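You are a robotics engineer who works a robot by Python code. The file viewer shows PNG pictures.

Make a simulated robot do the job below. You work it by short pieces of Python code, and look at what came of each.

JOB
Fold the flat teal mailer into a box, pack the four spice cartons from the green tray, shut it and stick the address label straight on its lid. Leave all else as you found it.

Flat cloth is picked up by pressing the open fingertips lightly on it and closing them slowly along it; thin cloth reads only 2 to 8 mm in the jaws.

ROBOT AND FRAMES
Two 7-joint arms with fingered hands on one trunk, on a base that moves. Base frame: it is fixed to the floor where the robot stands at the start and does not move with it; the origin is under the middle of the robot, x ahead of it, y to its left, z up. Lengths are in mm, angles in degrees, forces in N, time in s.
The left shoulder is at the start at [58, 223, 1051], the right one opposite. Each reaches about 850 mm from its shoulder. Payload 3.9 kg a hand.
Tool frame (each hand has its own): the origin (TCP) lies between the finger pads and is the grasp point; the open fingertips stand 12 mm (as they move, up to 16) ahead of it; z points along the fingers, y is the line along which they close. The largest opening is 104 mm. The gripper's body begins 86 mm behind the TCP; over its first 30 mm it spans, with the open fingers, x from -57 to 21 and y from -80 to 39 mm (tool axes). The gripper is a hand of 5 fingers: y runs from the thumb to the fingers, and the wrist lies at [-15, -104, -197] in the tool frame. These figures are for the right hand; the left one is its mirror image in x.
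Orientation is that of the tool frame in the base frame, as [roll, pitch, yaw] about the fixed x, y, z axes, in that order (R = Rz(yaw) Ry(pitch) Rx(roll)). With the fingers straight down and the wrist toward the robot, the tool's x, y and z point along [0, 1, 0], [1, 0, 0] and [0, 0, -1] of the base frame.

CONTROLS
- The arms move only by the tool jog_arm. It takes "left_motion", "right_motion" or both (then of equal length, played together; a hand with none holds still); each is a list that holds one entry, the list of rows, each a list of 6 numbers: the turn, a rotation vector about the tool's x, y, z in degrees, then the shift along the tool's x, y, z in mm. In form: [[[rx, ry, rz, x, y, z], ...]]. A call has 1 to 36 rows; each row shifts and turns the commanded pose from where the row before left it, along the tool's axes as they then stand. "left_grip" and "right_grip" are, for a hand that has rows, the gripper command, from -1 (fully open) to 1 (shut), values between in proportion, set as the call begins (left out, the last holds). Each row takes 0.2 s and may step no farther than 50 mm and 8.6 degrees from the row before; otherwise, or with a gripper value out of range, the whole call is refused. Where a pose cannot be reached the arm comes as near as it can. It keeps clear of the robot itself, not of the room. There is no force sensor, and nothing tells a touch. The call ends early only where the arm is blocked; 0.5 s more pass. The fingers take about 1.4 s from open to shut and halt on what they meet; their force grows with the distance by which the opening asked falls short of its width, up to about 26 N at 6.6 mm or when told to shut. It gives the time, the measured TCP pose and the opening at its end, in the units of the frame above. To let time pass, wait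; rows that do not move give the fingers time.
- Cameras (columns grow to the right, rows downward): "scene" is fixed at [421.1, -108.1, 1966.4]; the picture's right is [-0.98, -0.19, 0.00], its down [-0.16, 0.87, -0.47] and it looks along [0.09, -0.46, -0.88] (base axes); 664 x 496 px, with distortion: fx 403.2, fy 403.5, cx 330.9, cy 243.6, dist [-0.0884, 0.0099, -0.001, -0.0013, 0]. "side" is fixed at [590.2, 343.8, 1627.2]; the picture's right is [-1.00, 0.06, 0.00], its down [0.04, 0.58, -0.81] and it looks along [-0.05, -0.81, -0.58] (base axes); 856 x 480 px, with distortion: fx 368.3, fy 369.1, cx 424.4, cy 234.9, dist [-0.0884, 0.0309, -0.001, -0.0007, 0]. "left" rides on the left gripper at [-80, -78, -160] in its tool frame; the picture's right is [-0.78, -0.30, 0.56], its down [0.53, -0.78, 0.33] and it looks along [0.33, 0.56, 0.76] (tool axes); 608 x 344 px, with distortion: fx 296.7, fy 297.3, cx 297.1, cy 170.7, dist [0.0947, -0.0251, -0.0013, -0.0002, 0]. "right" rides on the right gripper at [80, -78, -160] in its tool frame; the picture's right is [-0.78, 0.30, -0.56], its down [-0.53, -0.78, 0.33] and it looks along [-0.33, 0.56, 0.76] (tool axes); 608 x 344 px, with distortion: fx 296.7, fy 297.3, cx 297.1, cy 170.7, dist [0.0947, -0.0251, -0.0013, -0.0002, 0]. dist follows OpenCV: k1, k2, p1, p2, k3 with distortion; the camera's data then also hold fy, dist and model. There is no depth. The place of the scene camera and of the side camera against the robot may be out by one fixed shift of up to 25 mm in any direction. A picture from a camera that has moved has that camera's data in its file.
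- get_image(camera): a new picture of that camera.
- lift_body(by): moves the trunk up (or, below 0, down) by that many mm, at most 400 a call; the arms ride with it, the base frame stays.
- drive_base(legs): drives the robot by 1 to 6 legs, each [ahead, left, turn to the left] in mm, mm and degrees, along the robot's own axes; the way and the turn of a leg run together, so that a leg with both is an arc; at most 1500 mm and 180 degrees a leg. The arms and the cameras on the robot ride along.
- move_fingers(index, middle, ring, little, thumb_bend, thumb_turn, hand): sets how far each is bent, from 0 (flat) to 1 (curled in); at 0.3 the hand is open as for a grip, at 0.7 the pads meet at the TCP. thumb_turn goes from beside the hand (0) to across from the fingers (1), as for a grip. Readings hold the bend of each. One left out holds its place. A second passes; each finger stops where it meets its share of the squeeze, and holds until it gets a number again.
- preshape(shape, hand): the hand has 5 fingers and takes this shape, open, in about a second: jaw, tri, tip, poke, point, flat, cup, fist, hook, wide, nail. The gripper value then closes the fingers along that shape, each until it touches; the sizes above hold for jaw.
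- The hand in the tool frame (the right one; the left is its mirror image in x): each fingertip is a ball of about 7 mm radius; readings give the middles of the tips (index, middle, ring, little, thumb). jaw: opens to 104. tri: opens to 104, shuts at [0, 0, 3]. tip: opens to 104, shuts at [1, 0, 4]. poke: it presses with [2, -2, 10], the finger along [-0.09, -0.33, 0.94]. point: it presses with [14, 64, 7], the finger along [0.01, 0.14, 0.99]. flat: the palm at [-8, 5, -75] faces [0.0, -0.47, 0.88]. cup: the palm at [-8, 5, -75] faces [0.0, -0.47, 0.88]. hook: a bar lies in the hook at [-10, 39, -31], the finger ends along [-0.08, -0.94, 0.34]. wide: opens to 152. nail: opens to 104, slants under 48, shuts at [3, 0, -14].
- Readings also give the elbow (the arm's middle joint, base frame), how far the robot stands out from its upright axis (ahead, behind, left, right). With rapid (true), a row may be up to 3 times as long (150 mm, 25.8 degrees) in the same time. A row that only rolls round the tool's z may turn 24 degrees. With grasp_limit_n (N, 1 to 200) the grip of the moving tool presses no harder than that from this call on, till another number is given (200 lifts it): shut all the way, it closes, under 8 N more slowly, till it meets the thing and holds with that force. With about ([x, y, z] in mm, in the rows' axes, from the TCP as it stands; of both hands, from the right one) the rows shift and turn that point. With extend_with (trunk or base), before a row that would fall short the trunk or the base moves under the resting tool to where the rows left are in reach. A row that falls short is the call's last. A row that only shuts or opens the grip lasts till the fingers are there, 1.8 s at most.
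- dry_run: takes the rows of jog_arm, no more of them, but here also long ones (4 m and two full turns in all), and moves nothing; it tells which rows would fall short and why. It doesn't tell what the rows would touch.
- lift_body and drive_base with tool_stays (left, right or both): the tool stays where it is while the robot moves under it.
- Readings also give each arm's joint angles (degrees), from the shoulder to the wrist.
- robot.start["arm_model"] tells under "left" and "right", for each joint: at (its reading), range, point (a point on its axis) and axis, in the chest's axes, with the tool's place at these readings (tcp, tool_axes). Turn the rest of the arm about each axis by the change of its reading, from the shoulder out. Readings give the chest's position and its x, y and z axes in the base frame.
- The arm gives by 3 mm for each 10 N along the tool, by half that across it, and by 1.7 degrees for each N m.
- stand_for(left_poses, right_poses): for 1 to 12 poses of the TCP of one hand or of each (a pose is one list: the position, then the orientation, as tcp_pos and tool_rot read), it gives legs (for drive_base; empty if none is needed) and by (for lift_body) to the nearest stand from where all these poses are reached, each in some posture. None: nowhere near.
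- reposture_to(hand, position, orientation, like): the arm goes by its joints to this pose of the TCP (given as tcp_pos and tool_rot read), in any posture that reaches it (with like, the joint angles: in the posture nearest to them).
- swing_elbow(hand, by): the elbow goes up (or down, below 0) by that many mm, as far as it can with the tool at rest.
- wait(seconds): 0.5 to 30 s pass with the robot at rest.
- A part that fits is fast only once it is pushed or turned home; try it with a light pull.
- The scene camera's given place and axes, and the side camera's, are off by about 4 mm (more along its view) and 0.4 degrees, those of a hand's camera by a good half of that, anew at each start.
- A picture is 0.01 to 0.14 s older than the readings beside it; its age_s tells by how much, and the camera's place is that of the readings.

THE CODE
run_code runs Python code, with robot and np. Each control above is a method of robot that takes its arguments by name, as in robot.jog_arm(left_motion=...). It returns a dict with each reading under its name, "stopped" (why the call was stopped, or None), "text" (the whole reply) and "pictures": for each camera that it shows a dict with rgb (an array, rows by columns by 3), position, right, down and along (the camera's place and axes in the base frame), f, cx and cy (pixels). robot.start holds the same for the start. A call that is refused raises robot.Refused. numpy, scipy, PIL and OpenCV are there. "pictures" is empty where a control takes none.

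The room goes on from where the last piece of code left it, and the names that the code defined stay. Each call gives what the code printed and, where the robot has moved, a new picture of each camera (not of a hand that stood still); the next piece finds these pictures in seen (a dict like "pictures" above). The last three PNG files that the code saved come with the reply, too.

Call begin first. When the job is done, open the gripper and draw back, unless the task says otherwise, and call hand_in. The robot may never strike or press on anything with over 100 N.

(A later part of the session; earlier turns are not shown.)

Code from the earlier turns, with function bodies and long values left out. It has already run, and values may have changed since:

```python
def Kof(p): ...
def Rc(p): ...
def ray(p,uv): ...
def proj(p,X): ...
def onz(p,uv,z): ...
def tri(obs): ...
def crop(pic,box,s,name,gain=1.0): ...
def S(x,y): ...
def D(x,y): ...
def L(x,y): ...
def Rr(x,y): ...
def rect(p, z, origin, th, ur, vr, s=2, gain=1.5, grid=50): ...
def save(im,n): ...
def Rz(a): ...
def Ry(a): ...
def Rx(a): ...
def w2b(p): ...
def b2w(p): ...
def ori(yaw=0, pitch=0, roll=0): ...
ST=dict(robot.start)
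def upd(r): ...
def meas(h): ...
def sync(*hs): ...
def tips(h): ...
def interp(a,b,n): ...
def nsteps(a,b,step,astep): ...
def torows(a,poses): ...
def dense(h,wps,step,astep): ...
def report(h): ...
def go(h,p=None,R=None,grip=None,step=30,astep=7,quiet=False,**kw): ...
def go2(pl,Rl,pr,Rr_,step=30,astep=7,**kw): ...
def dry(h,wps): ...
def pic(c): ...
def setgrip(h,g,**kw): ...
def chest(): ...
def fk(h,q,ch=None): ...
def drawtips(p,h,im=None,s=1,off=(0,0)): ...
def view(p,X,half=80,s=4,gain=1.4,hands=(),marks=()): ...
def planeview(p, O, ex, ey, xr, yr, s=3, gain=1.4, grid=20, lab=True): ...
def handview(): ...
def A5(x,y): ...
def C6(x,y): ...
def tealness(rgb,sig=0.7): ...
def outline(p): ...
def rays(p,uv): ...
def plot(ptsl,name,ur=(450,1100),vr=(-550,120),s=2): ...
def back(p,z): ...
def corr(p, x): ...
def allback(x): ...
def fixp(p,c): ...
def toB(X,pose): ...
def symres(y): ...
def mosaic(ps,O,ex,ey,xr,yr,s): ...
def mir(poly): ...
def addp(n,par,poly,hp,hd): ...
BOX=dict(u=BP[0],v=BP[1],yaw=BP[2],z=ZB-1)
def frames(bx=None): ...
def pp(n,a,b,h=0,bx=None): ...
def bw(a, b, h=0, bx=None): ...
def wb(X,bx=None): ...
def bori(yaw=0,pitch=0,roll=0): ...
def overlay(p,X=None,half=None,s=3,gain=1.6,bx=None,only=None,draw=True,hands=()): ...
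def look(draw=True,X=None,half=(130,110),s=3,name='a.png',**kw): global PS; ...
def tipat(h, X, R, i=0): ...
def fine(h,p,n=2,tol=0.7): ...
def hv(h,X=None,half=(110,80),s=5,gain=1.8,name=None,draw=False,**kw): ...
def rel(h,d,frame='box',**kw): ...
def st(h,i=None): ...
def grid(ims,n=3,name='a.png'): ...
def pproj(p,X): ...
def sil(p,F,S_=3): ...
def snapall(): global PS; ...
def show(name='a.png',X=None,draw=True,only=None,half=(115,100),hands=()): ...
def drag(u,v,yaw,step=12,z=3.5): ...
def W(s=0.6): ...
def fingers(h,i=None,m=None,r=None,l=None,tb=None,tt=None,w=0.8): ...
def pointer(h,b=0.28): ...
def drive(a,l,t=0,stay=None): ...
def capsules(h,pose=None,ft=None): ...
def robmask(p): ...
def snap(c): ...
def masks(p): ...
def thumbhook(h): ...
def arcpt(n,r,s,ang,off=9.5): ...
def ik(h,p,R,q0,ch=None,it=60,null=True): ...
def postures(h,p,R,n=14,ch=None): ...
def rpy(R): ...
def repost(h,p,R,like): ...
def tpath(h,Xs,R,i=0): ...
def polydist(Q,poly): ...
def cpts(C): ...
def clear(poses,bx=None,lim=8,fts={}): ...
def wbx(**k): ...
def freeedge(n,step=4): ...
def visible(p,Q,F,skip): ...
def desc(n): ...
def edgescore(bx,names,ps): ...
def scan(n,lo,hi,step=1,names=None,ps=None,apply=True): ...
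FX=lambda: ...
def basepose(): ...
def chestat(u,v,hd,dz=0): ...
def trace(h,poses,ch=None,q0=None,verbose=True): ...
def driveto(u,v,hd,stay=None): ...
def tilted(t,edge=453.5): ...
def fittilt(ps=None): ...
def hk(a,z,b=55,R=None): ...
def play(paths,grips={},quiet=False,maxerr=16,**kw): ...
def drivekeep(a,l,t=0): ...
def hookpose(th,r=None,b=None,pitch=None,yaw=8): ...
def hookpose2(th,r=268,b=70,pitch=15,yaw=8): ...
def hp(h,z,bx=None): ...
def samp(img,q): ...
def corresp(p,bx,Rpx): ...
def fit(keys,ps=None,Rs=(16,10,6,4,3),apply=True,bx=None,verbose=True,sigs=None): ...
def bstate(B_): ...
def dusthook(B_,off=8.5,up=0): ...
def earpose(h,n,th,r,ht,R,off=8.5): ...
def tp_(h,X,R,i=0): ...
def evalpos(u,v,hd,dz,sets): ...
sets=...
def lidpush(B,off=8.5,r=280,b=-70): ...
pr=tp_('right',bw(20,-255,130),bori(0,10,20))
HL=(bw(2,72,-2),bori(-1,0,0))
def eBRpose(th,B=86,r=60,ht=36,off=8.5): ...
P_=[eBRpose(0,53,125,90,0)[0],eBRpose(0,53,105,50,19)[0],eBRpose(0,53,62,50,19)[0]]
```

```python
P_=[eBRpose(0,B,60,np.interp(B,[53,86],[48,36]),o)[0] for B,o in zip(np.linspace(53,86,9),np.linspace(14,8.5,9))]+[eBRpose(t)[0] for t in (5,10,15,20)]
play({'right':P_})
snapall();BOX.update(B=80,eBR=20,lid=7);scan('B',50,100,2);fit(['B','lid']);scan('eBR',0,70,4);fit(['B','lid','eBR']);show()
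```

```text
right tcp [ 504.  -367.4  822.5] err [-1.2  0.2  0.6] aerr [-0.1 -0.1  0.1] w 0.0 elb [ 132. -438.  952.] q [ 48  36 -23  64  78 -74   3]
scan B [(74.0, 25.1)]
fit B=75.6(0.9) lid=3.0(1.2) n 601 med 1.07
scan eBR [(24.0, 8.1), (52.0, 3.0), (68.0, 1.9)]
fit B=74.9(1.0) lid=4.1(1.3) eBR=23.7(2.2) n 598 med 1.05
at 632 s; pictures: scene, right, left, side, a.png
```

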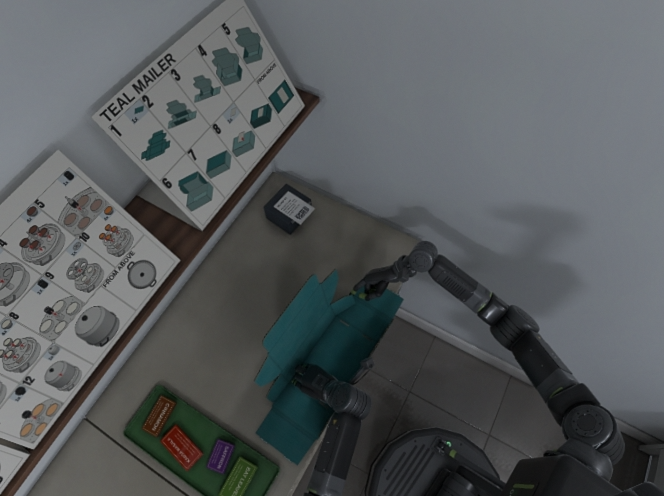

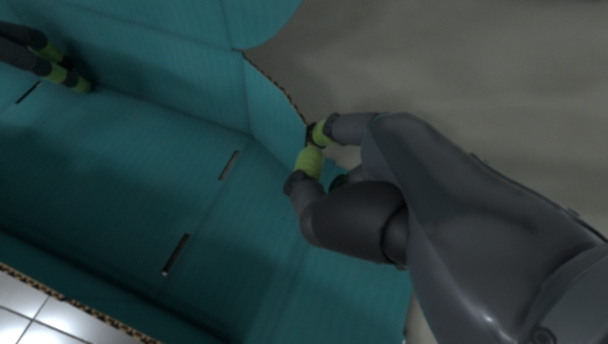

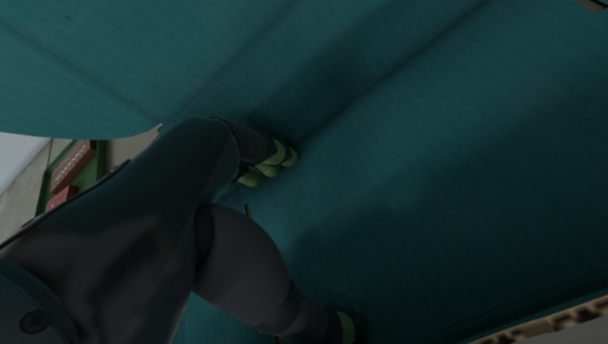

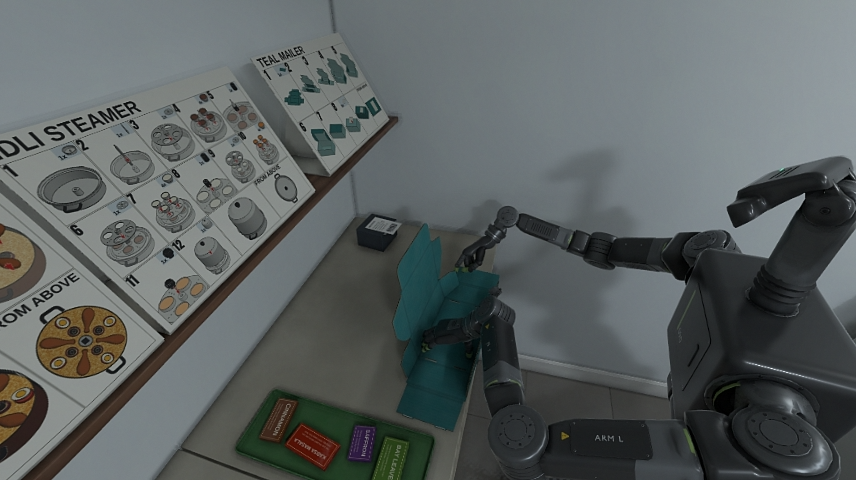

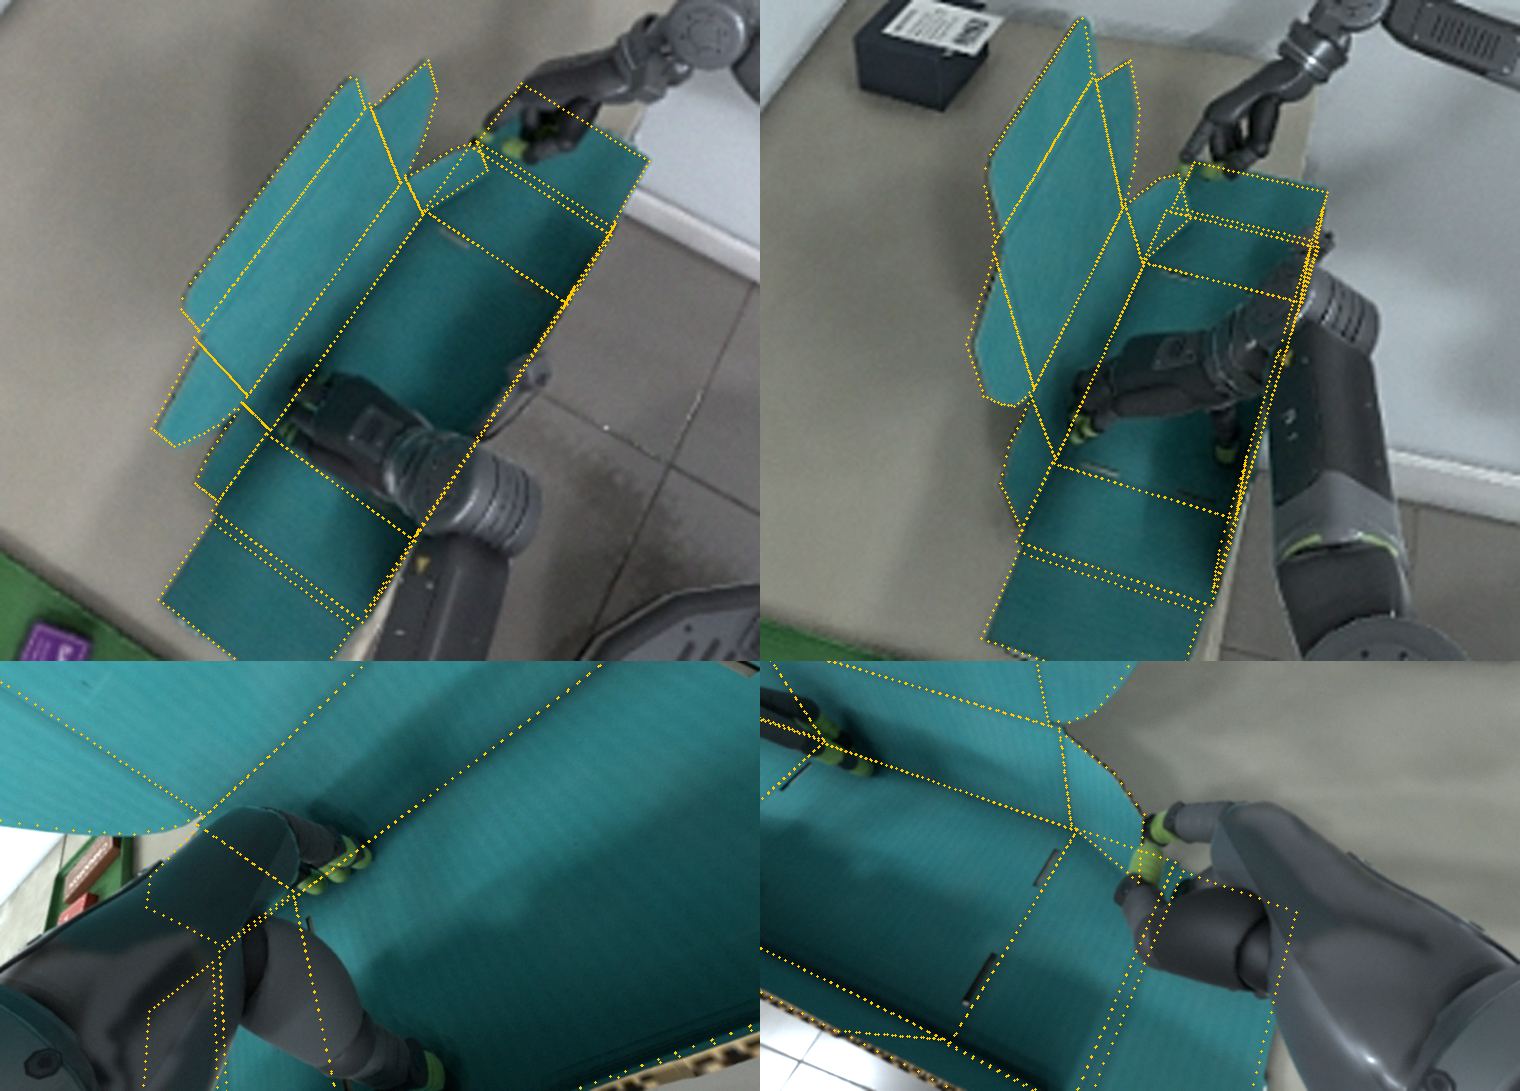

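```python
play({'right':[eBRpose(t,80,57,32)[0] for t in np.arange(30,81,5.)]})
snapall();BOX.update(eBR=80);scan('B',60,100,2);fit(['B','lid']);scan('eBR',40,110,4);fit(['B','lid','eBR']);show()
```

```text
right tcp [ 469.6 -320.9  827.7] err [-0.6 -0.9  0.1] aerr [0.1 0.  0. ] w 96.2 elb [  96. -455.  940.] q [ 42  41 -30  94  57 -74  27]
scan B [(76.0, 26.1), (96.0, 10.0)]
fit B=74.9(1.0) lid=4.1(1.3) n 654 med 0.85
scan eBR [(88.0, 7.6)]
fit B=74.9(0.9) lid=4.0(1.3) eBR=75.5(1.8) n 665 med 0.83
at 637 s; pictures: scene, right, side, a.png
```

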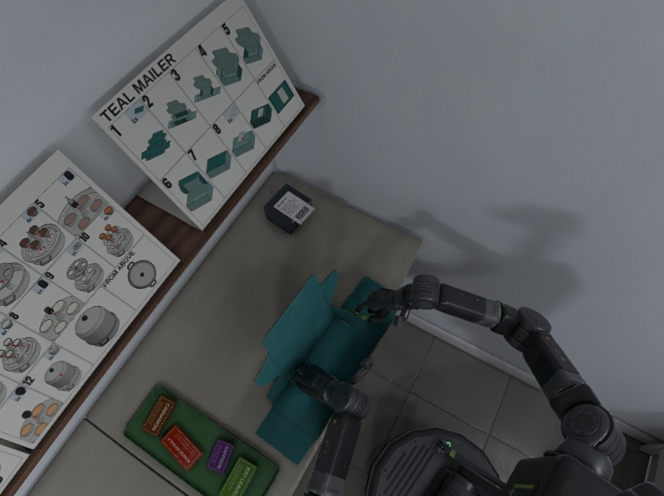

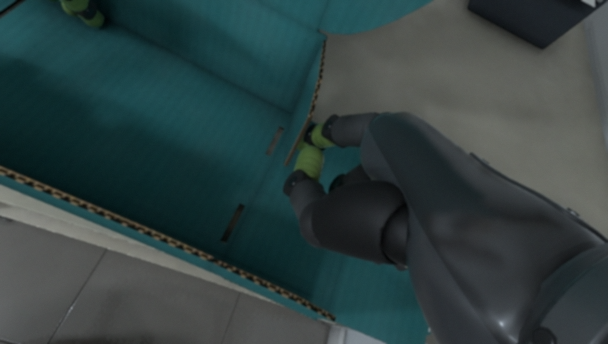

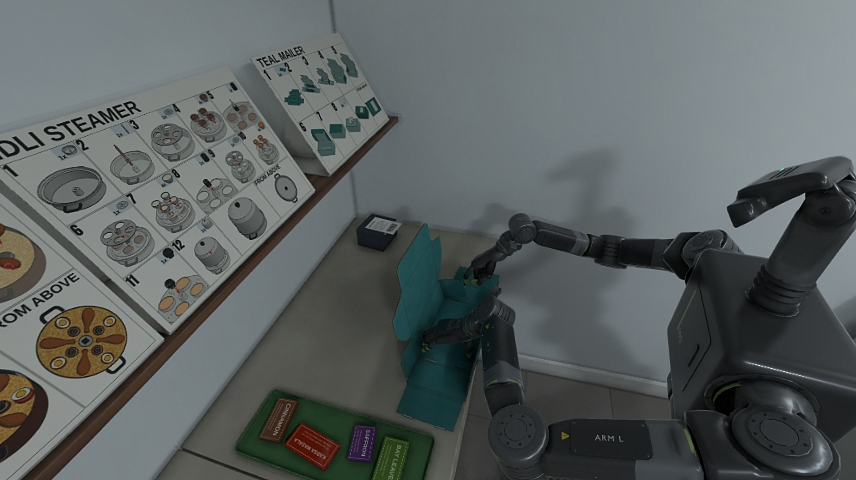

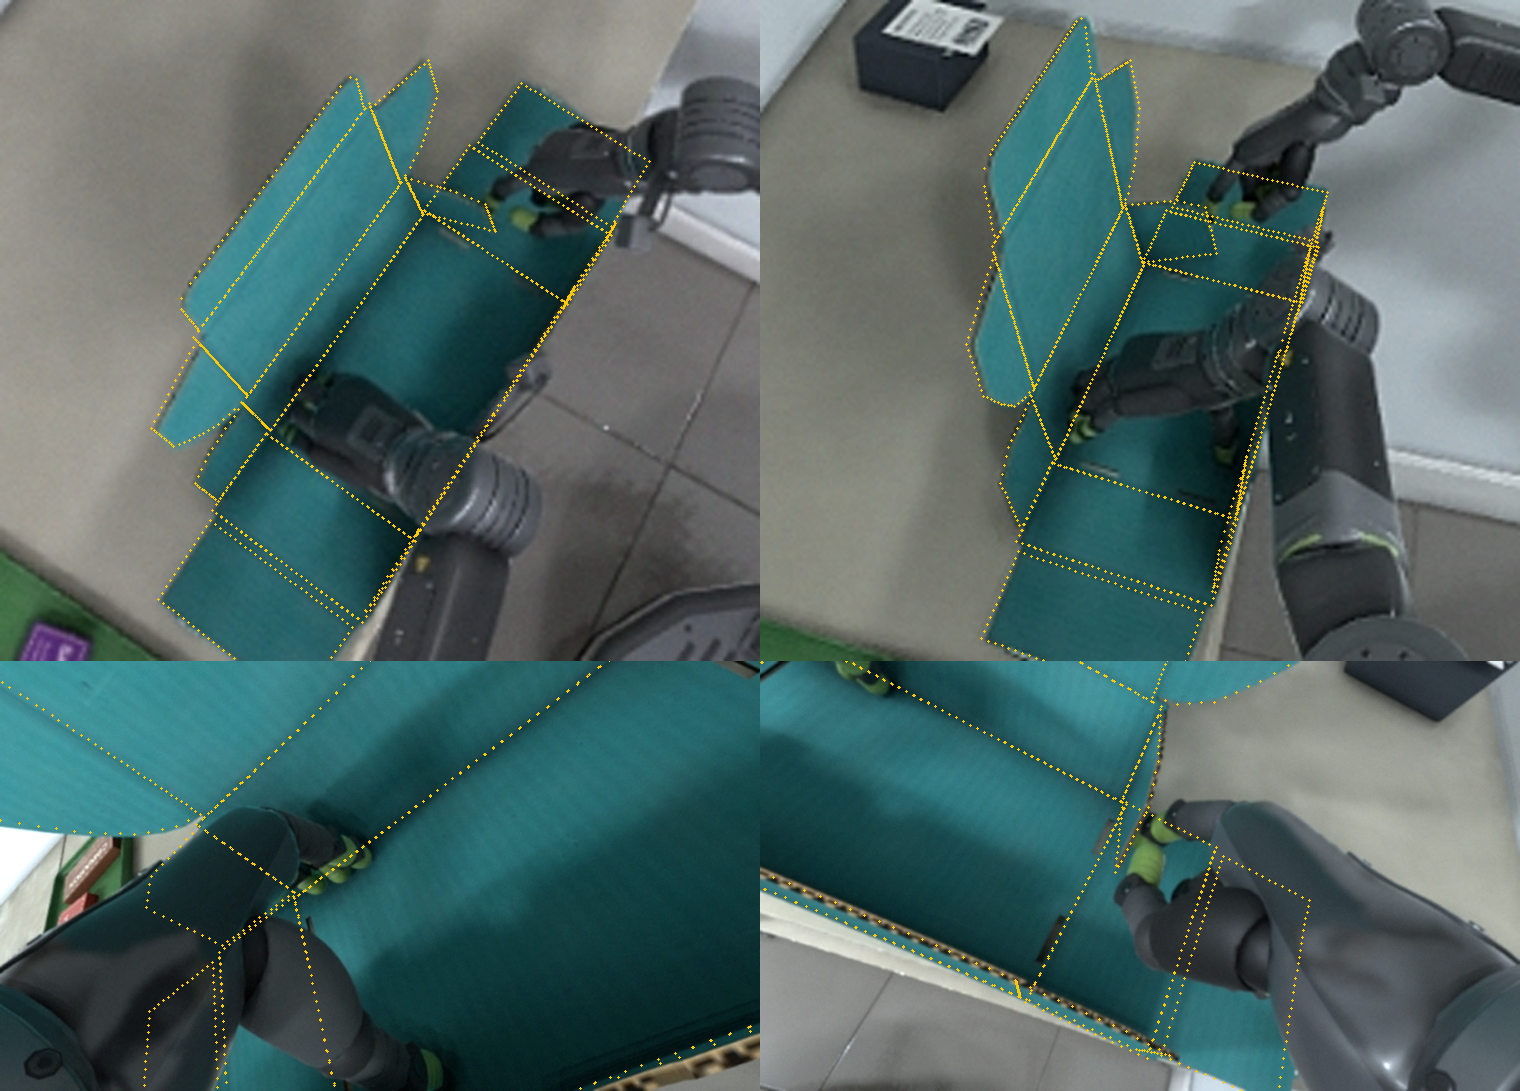

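```python
P_=[eBRpose(t,76,55,32)[0] for t in np.arange(85,126,5.)]
print([clear({'right':p,'left':None},BOX,-99) for p in P_[-2:]],clear({'right':P_[-1]},wbx(eBR=125),10))
play({'right':P_})
snapall();BOX.update(eBR=121);fit(['B','lid','eBR']);show('b.png')
play({'right':[eBRpose(t,76,55,32,o)[0] for t,o in zip(np.arange(120,69,-5.),np.linspace(9,16,11))]})
snapall();BOX.update(eBR=90);scan('eBR',60,120,3);fit(['B','lid','eBR']);show()
```

```text
['HANDS cam-cam:36', 'HANDS cam-cam:30'] r.f0-eBR:0
right tcp [ 482.6 -275.   824.1] err [0.5 0.8 0.5] aerr [ 0.1 -0.3  0.2] w 96.2 elb [ 104. -437.  926.] q [ 40  37 -34 101  41 -71  36]
fit B=67.5(1.1) lid=2.7(1.5) eBR=120.8(0.8) n 613 med 0.92
right tcp [ 480.  -336.5  829.2] err [-0.4  0.8 -0.8] aerr [-0.1 -0.2  0.3] w 0.0 elb [ 107. -455.  946.] q [ 44  41 -28  87  62 -74  21]
scan eBR [(87.0, 23.5)]
fit B=65.1(1.1) lid=3.8(1.5) eBR=87.6(0.7) n 721 med 1.0
at 647 s; pictures: scene, right, side, b.png, a.png
```

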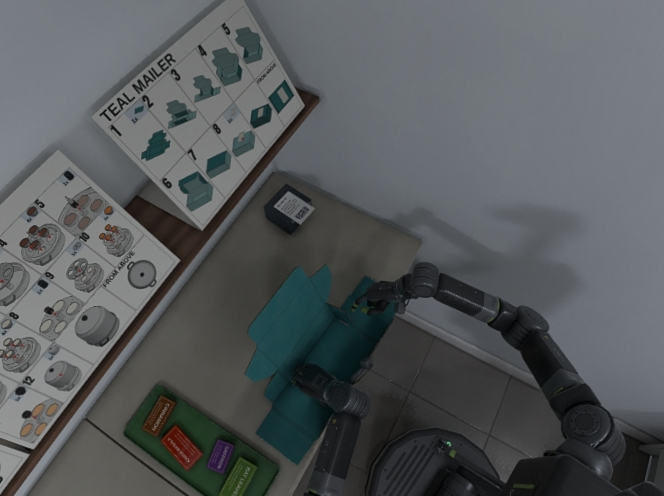

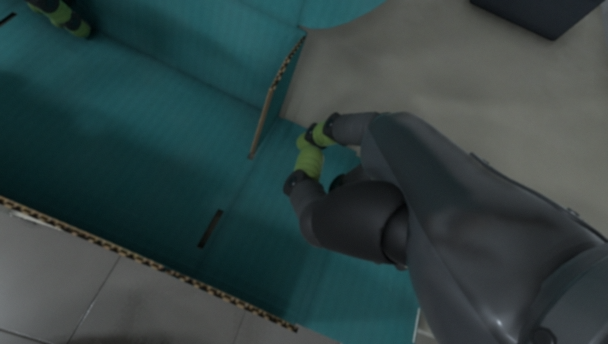

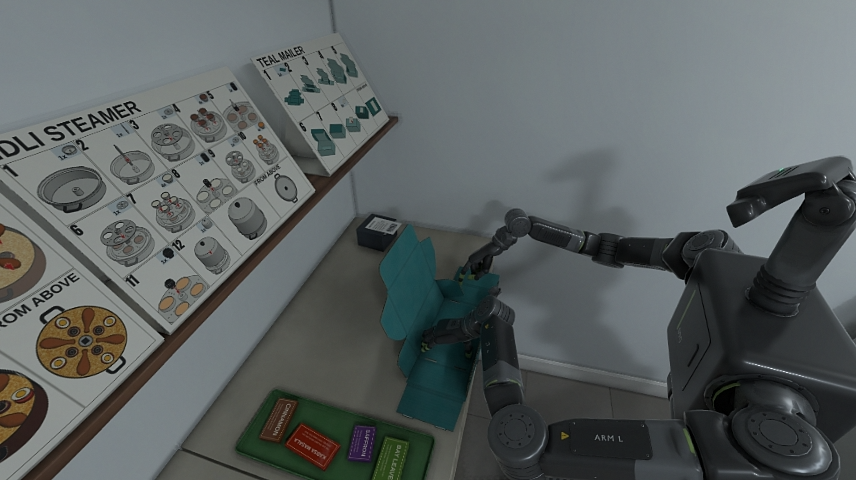

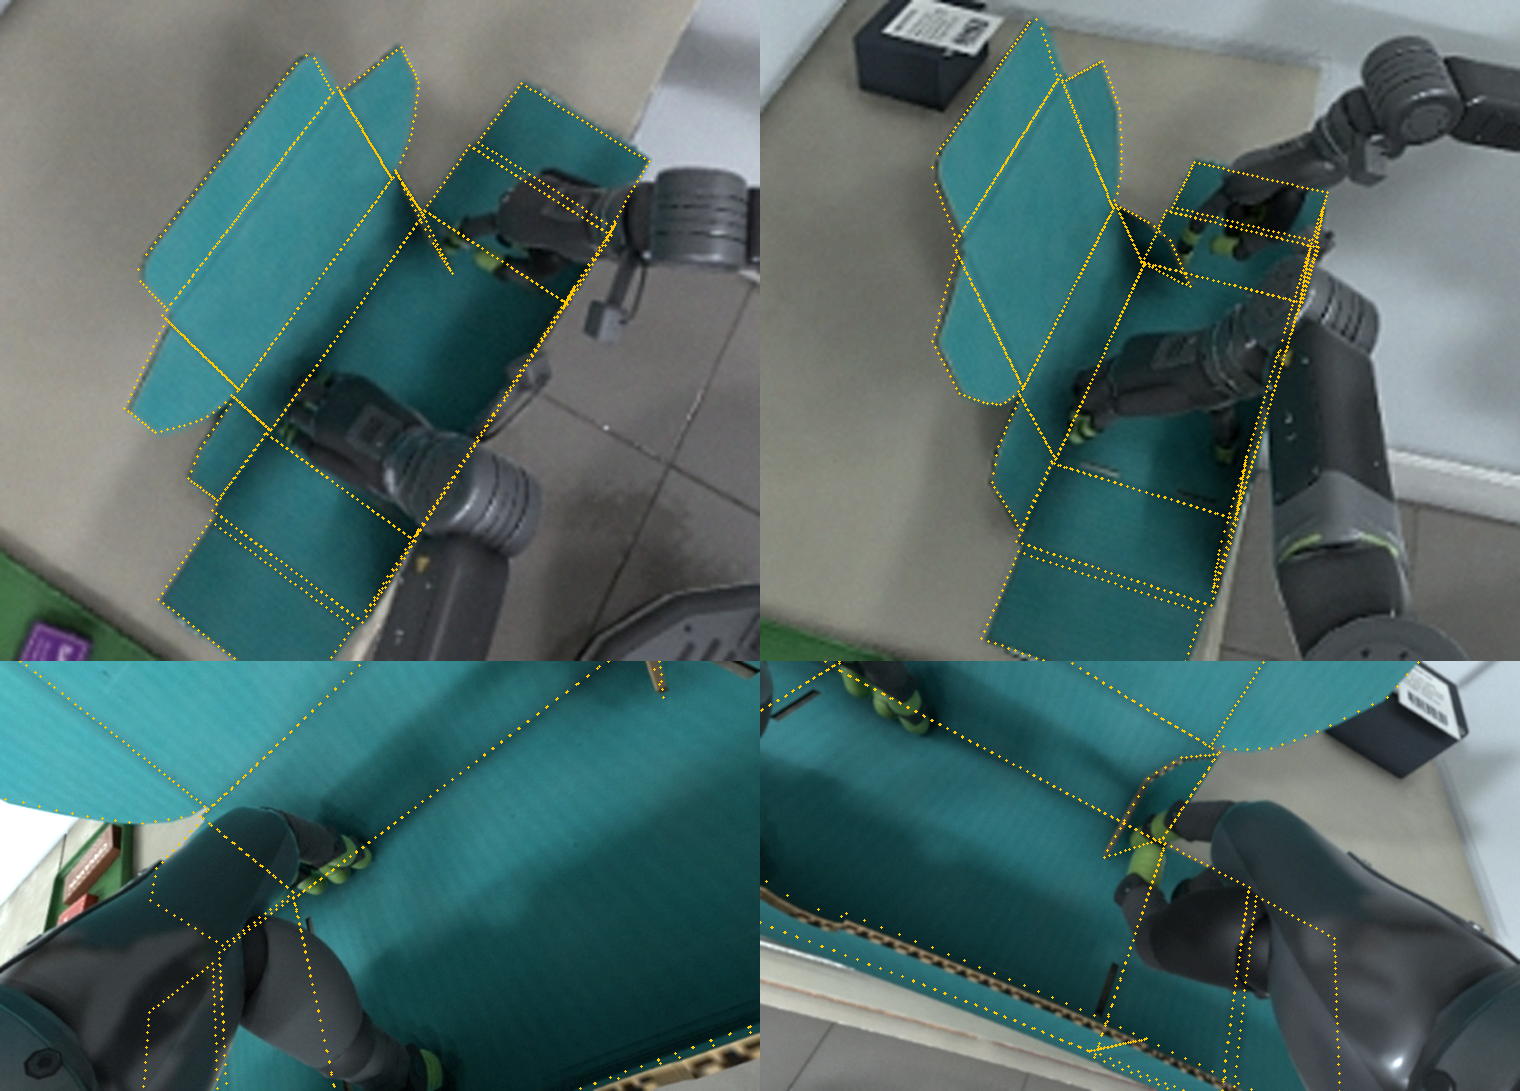

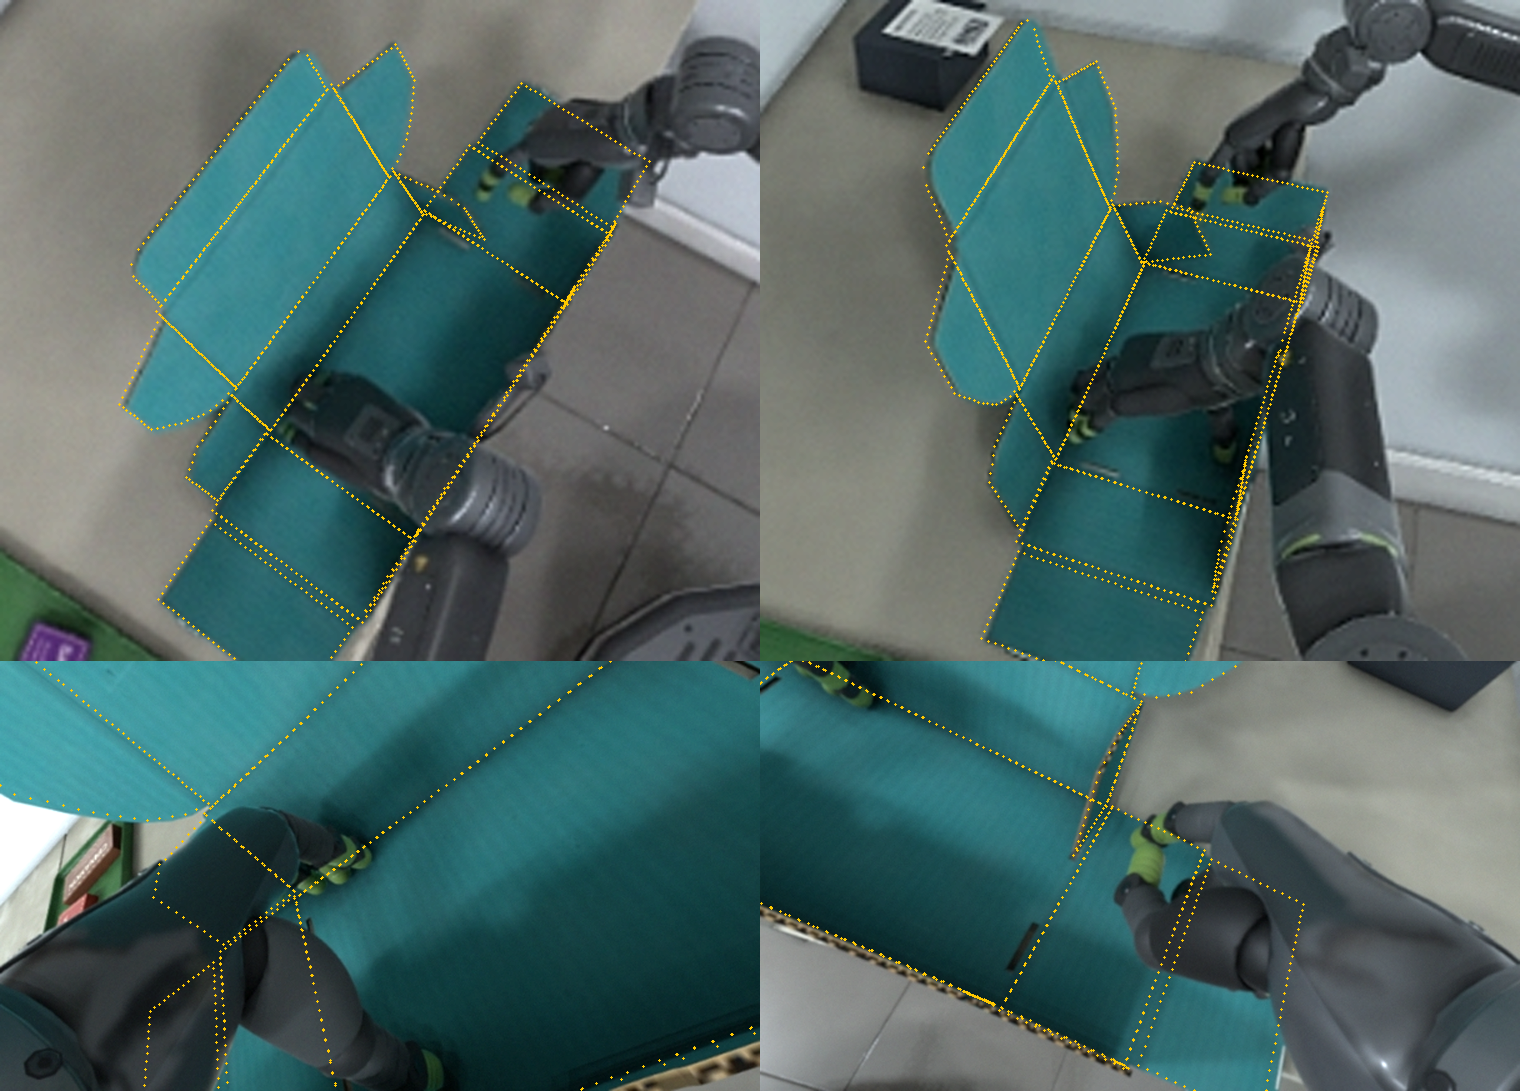

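```python
fit(['F'],apply=False)
_caps0=capsules
def capsules(h,pose=None,ft=None):
    C=_caps0(h,pose,ft)
    sg=1 if h=='right' else -1
    f=np.array(ST[h+'_fingertips'] if ft is None else ft)*[sg,1,1]
    if f[4][1]>15 and f[4][0]<30:   # tucked thumb
        p,R=pose or meas(h);T=lambda x:p+R@(np.array(x,float)*[sg,1,1])
        C=[c for c in C if c[3]!='th']+[(T(f[4]),T((19,6,-33)),9.5,'th'),(T((19,6,-33)),T((14,-24,-52)),12,'th'),(T((14,-24,-52)),T((8,-40,-105)),17,'th')]
    return C
def eFRpose(th,F=89,r=57,off=8.5):
    bx=wbx(F=F,eFR=max(th,0))
    yaw=np.interp(th,[0,60,125],[0,15,35]);roll=np.interp(th,[0,60,125],[5,18,28]);pit=np.interp(th,[0,60,125],[10,2,-12])
    ht=np.interp(th,[0,70,125],[30,36,48])
    R=bori(yaw,pit,roll)
    return tp_('right',pp('eFR',-76-ht,-(117+r),-off,bx),R),bx
for th in (0,20,40,60,80,100,112,125):
    p,b=eFRpose(th);print(th,wb(p[0]).round(0),clear({'right':p},b,14),clear({'right':p,'left':None},b,-99))
trace('right',[eFRpose(0,off=25)[0]]+[eFRpose(t)[0] for t in (0,40,80,125)])
```

```text
fit F=88.2(0.5) n 692 med 0.87
0 [-148. -186.   17.] r.f0-eFR:0 HANDS cam-cam:159
20 [-127. -191.   21.] r.f0-eFR:-1 HANDS cam-cam:156
40 [-107. -189.   25.] r.f0-eFR:-1 HANDS cam-cam:154
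60 [ -90. -181.   29.] r.f0-eFR:-1 HANDS cam-cam:152
80 [ -76. -171.   36.] r.f0-eFR:-1 HANDS cam-th:147
100 [ -68. -158.   44.] r.f0-eFR:0 HANDS cam-th:133
112 [ -66. -150.   49.] r.f0-eFR:-1 r.th-eFR:12 HANDS cam-th:124
125 [ -66. -142.   53.] r.f0-eFR:-1 r.th-eFR:10 HANDS cam-th:114
right [  4.  64. -21. 129.  26. -53.  51.] e 0 0 m 15 elb [ -64. -510.  982.]
right [ 10.  63. -25. 126.  27. -54.  51.] e 0 0 m 18 elb [ -49. -510.  980.]
right [ 28.  64. -35. 110.  62. -46.  25.] e 0 0 m 34 elb [  -7. -519.  999.]
right [ 44.  55. -41.  92.  85. -60.   1.] e 0 0 m 52 elb [  59. -501.  988.]
right [ 62.  45. -54.  72.  99. -78. -15.] e 0 0 m 37 elb [ 142. -471. 1011.]
at 647 s; pictures: none, as the robot has not moved
```

```python
BOX['F']=88.5
p0=eFRpose(0,off=22)[0]
P_=[tp_('right',bw(15,-185,110),bori(0,0,15)),(p0[0]+[0,0,85],p0[1]),p0]
print([clear({'right':p},BOX,10) for p in dense('right',P_,30,7)])
play({'right':dense('right',P_,22,6)},quiet=True)
play({'right':[eFRpose(0,off=14)[0]]+[eFRpose(t)[0] for t in np.arange(0,71,5.)]})
snapall();BOX.update(eFR=70);scan('F',75,110,2);scan('eFR',20,90,4);fit(['F','eFR']);show()
```

```text
['', '', '', '', '', '', '', '', '', '']
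right tcp [ 419.7 -340.4  816.9] err [-0.2 -0.4 -0.3] aerr [-0.  -0.1 -0.1] w 0.0 elb [  40. -493.  964.] q [ 35  53 -30  97  76 -61   5]
scan F [(91.0, 56.7), (103.0, 13.2)]
scan eFR [(68.0, 12.9)]
fit F=91.4(0.8) eFR=69.4(2.9) n 711 med 0.99
at 657 s; pictures: scene, right, side, a.png
```

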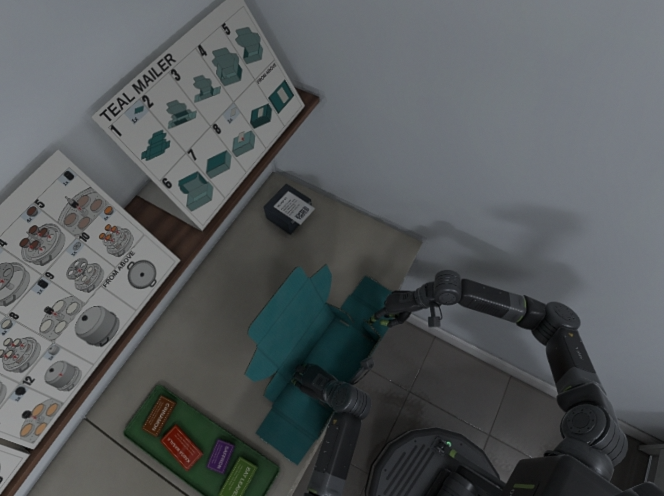

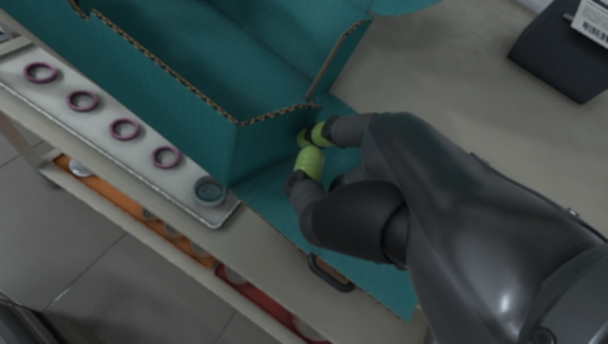

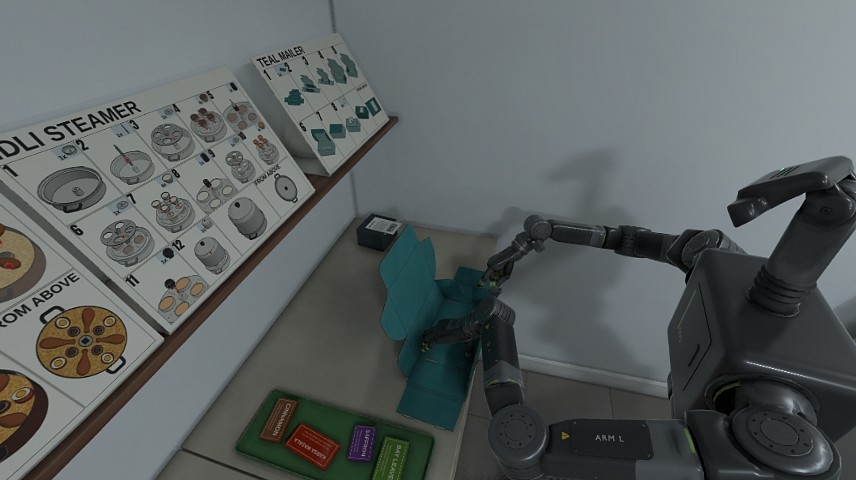

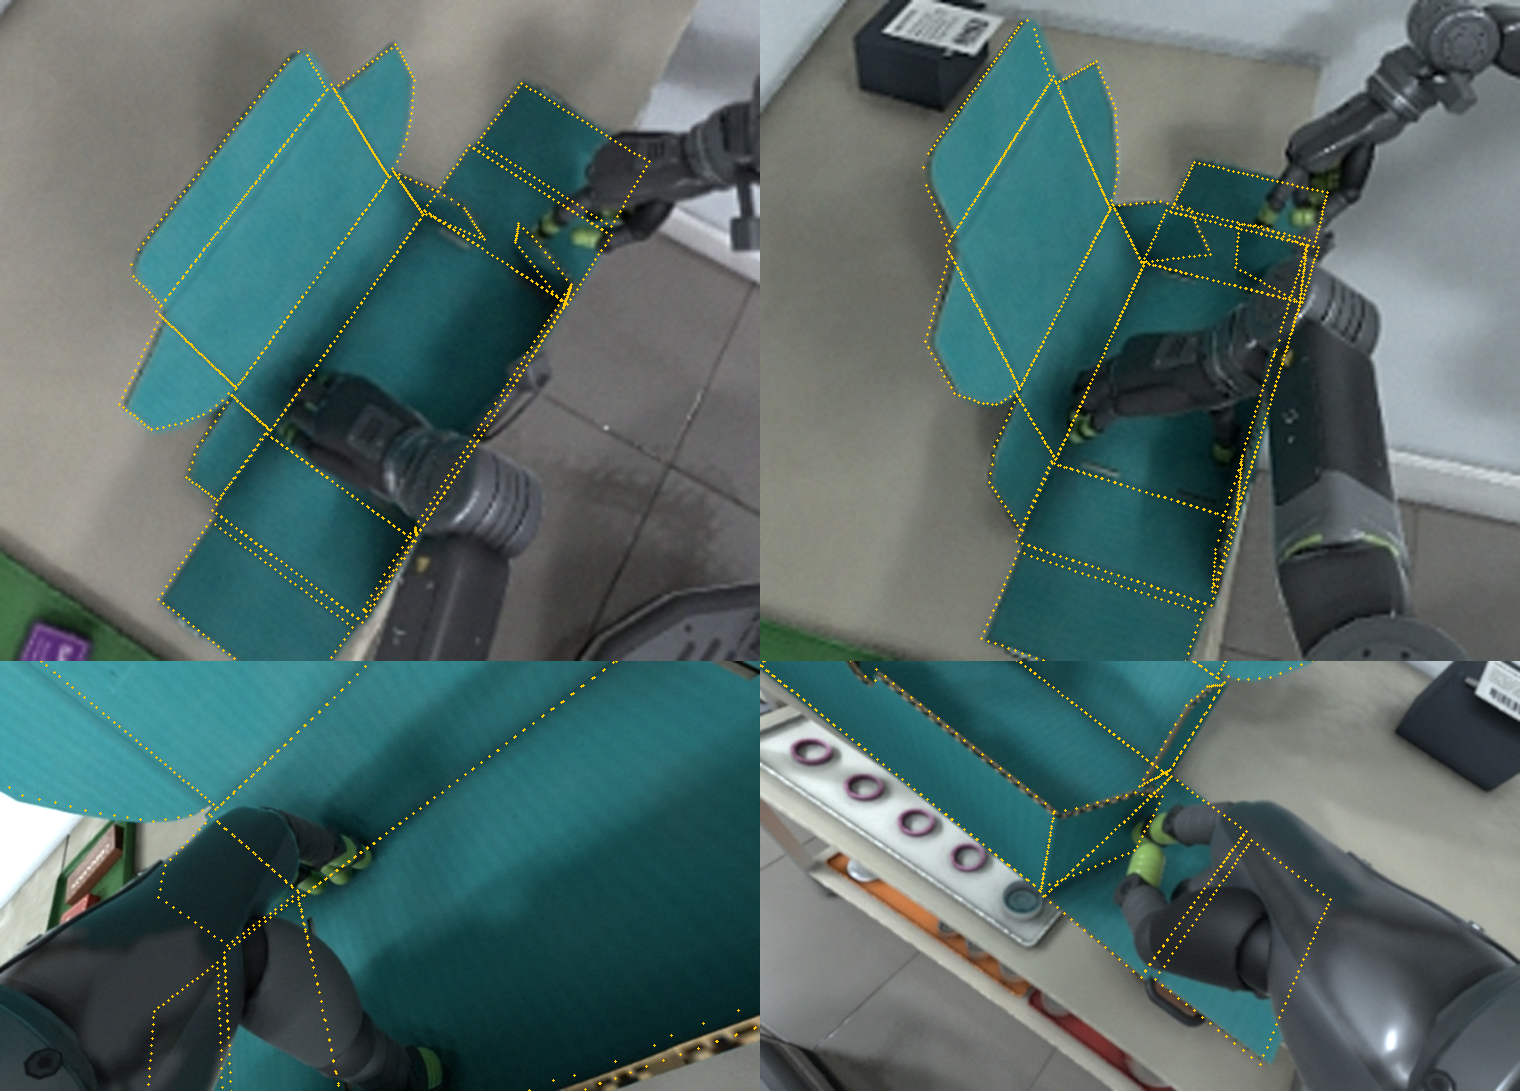

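```python
play({'right':[eFRpose(t,89,55)[0] for t in np.arange(74,124,4.)]})
snapall();BOX.update(eFR=121);scan('F',70,100,2);fit(['F','eFR'])
play({'right':[eFRpose(t,89,55,o)[0] for t,o in zip(np.arange(118,69,-5.),np.linspace(9,16,10))]})
snapall();BOX.update(eFR=88);scan('F',70,100,2);scan('eFR',60,120,3);fit(['F','eFR','eBR','B']);show()
```

```text
right tcp [ 436.3 -311.3  837.4] err [0.3 0.3 0.1] aerr [-0.3  0.  -0.2] w 96.1 elb [ 134. -454.  972.] q [ 53  40 -38  75  88 -85 -14]
scan F [(84.0, 31.3), (72.0, 13.6)]
fit F=86.3(0.5) eFR=117.0(1.5) n 648 med 0.86
right tcp [ 420.5 -344.3  816.5] err [-0.6 -0.1 -1.4] aerr [-0.2 -0.   0.4] w 0.1 elb [  44. -495.  968.] q [ 36  54 -31  95  79 -62   2]
scan F [(86.0, 18.1), (98.0, 17.8)]
scan eFR [(84.0, 17.0), (120.0, 1.8)]
fit F=82.8(0.6) eFR=83.9(2.0) eBR=86.2(0.8) B=65.1(0.2) n 685 med 0.88
at 668 s; pictures: scene, right, side, a.png
```

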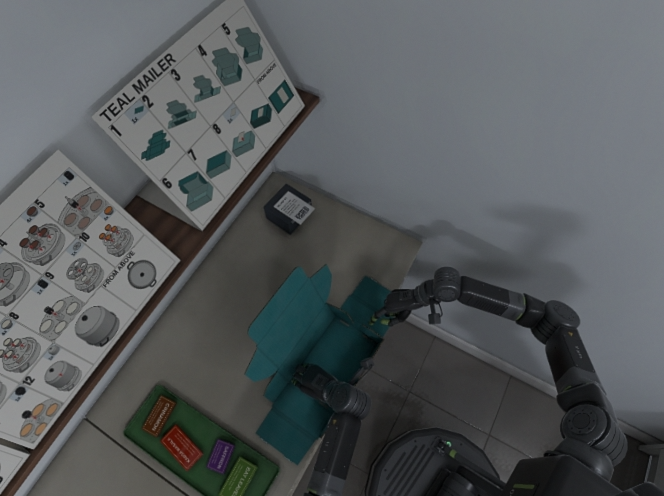

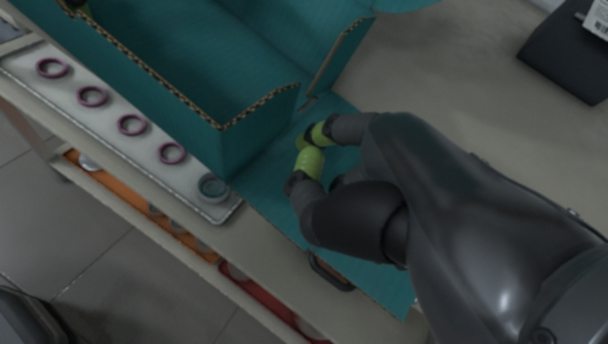

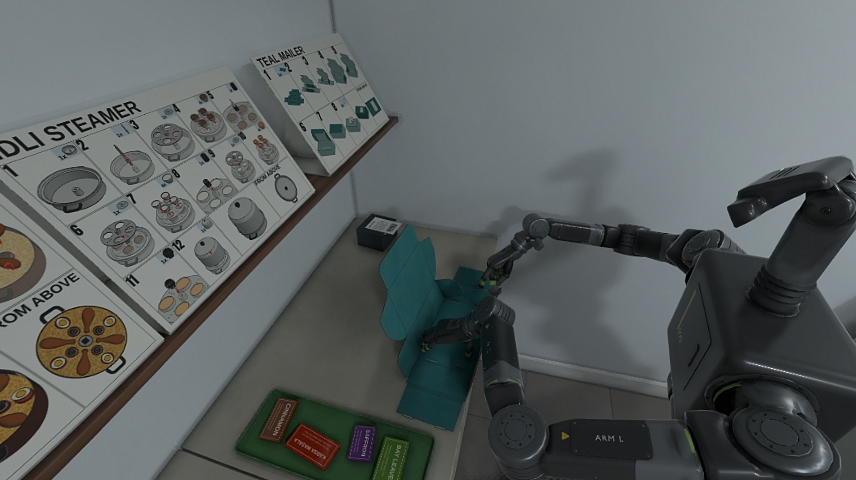

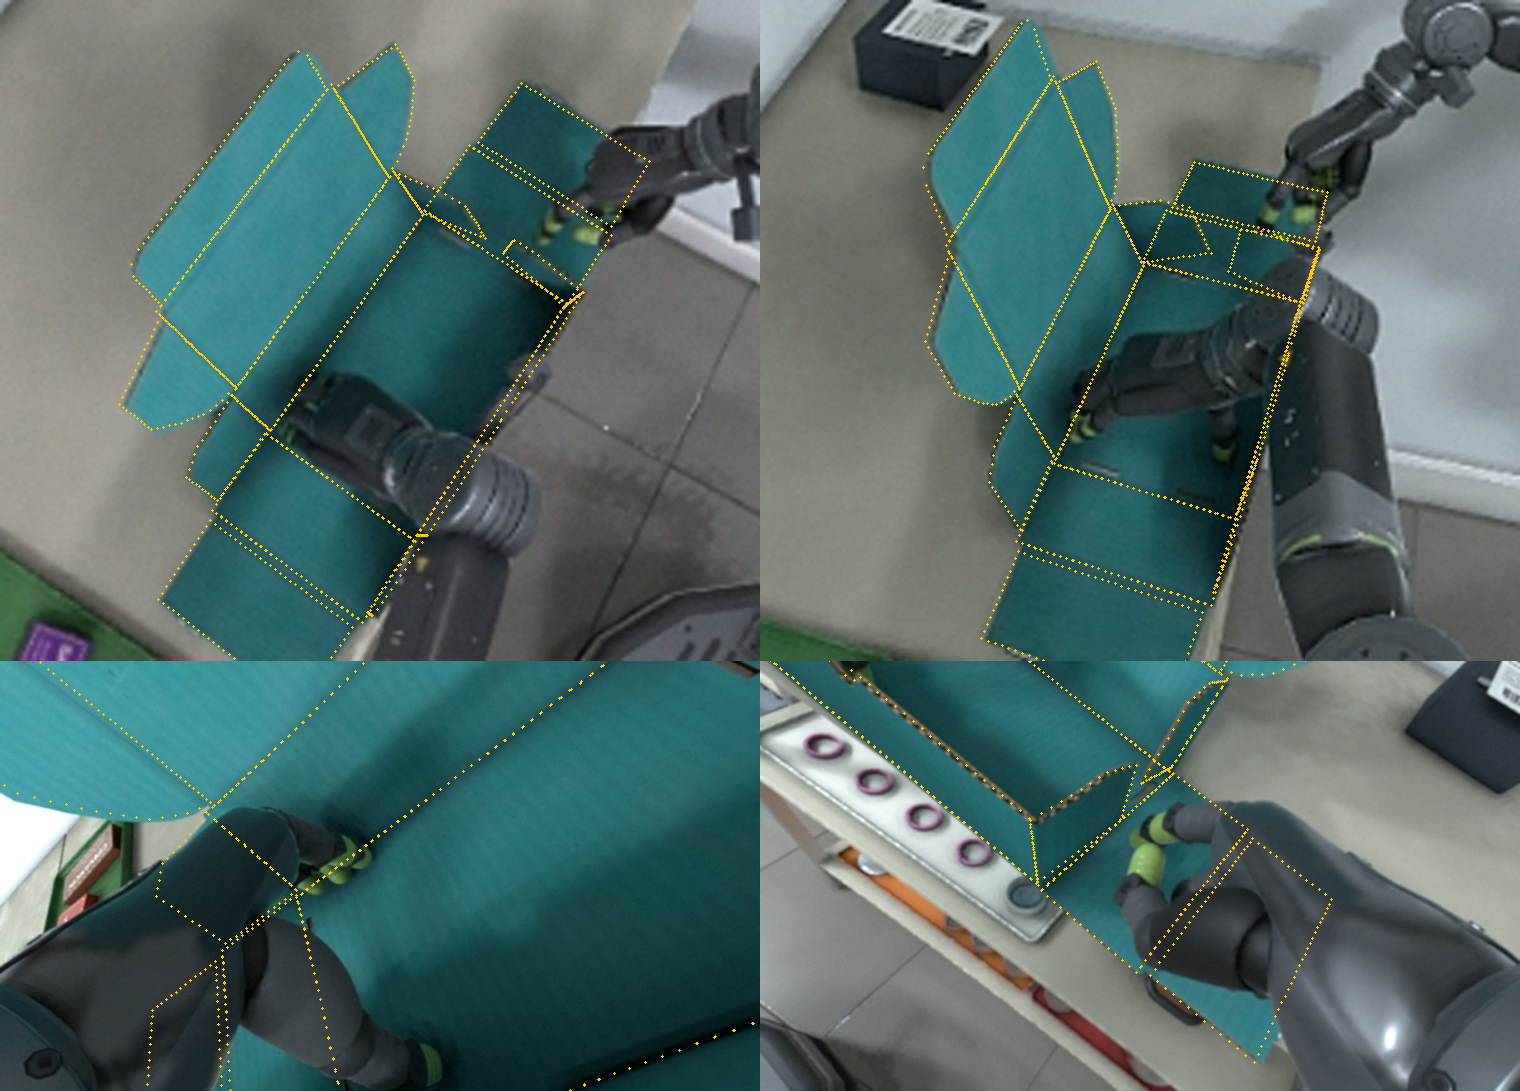

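```python
def dpush(B,off=8.5,dl=4,dr=5):
    bx=wbx(B=B,lid=4+dl,dR=3+dr)
    R=bori(8,0,48)
    return tp_('right',pp('dR',243,-165,-off,bx),R),bx
def dpush0(B,off,b):
    bx=wbx(B=B,lid=4,dR=3);return tp_('right',pp('dR',243,b,-off,bx),bori(8,0,48))
P_=[tp_('right',bw(0,-200,110),bori(10,0,30)),dpush0(65,-20,-215),dpush0(65,20,-205),dpush0(65,20,-165)]
trace('right',P_+[dpush(B)[0] for B in (65,80,92)])
print([clear({'right':p},BOX,10) for p in dense('right',P_,30,7)])
for B in (65,80,92): p,b=dpush(B);print(clear({'right':p,'left':None},b,8))
```

```text
right [ 41.  57. -27.  89.  90. -64.   6.] e 0 0 m 51 elb [  46. -510.  994.]
right [ 67.  36. -26.  42.  94. -78.  -8.] e 0 0 m 37 elb [ 181. -447. 1021.]
right [ 81.  25. -21.  10.  84. -78. -25.] e 2 0 m 8 elb [ 238. -402. 1078.]
right [ 71.  26. -21.  31.  84. -75. -12.] e 0 0 m 29 elb [ 223. -404. 1030.]
right [ 65.  31. -24.  45.  88. -75.  -4.] e 0 0 m 40 elb [ 195. -425. 1007.]
right [ 57.  39. -25.  63.  93. -73.   5.] e 0 0 m 42 elb [ 149. -456.  988.]
right [ 50.  44. -24.  74.  95. -71.   9.] e 0 0 m 44 elb [ 113. -474.  978.]
['', '', '', '', '', '', '', '', '', '', '', 'r.th-dR:5']
r.f0-dR:-1 l.f0-base:-1 l.f2-base:1 l.f1-base:-2 l.th-base:-6 l.f0-B:5 l.f2-B:6 l.f1-B:4 l.f0-table:3 l.f2-table:6 l.f1-table:2 l.th-table:-1 HANDS cam-th:208
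r.f0-dR:-1 l.f0-base:-1 l.f2-base:1 l.f1-base:-2 l.th-base:-6 l.f0-B:4 l.f2-B:4 l.f1-B:3 l.f0-table:3 l.f2-table:6 l.f1-table:2 l.th-table:-1 HANDS cam-th:187
r.f0-dR:-1 r.th-dR:7 l.f0-base:-1 l.f2-base:1 l.f1-base:-2 l.th-base:-6 l.f0-B:3 l.f3-B:4 l.f2-B:0 l.f1-B:2 l.f3-eBL:5 l.f0-table:3 l.f2-table:6 l.f1-table:2 l.th-table:-1 HANDS cam-th:170
at 668 s; pictures: none, as the robot has not moved
```

```python
P_=[tp_('right',bw(0,-200,110),bori(10,0,30)),dpush0(65,-20,-205),dpush0(65,15,-198),dpush0(65,16,-165)]
print([clear({'right':p},BOX,10) for p in dense('right',P_,15,7)])
play({'right':dense('right',P_[:2],25,6)},quiet=True);play({'right':dense('right',P_[2:],10,6)},quiet=True)
play({'right':[dpush(65,8.5,0,0)[0],dpush(67,8.5,2,2)[0]]+[dpush(B)[0] for B in np.arange(70,91,2.5)]})
snapall();BOX.update(B=90,lid=8,dR=8);scan('B',75,100,2);fit(['B','lid','dR','eBR','u','v','yaw']);show()
```

```text
['', '', '', '', '', '', '', '', '', '', '', '', '', '', '', '', '', '', '', 'r.f0-dR:7', 'r.f0-dR:6 r.th-dR:8']
right tcp [ 505.4 -355.9  939.4] err [-0.2  0.5 -0.2] aerr [-0.1 -0.4  0.1] w 96.0 elb [ 119. -470.  982.] q [ 52  44 -24  72  95 -71   8]
scan B [(89.0, 37.0)]
fit B=84.6(0.8) lid=14.9(1.1) dR=8.6(1.9) eBR=86.3(1.7) u=517.6(0.5) v=-173.1(0.7) yaw=-5.5(0.1) n 655 med 0.65
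at 677 s; pictures: scene, right, side, a.png
```

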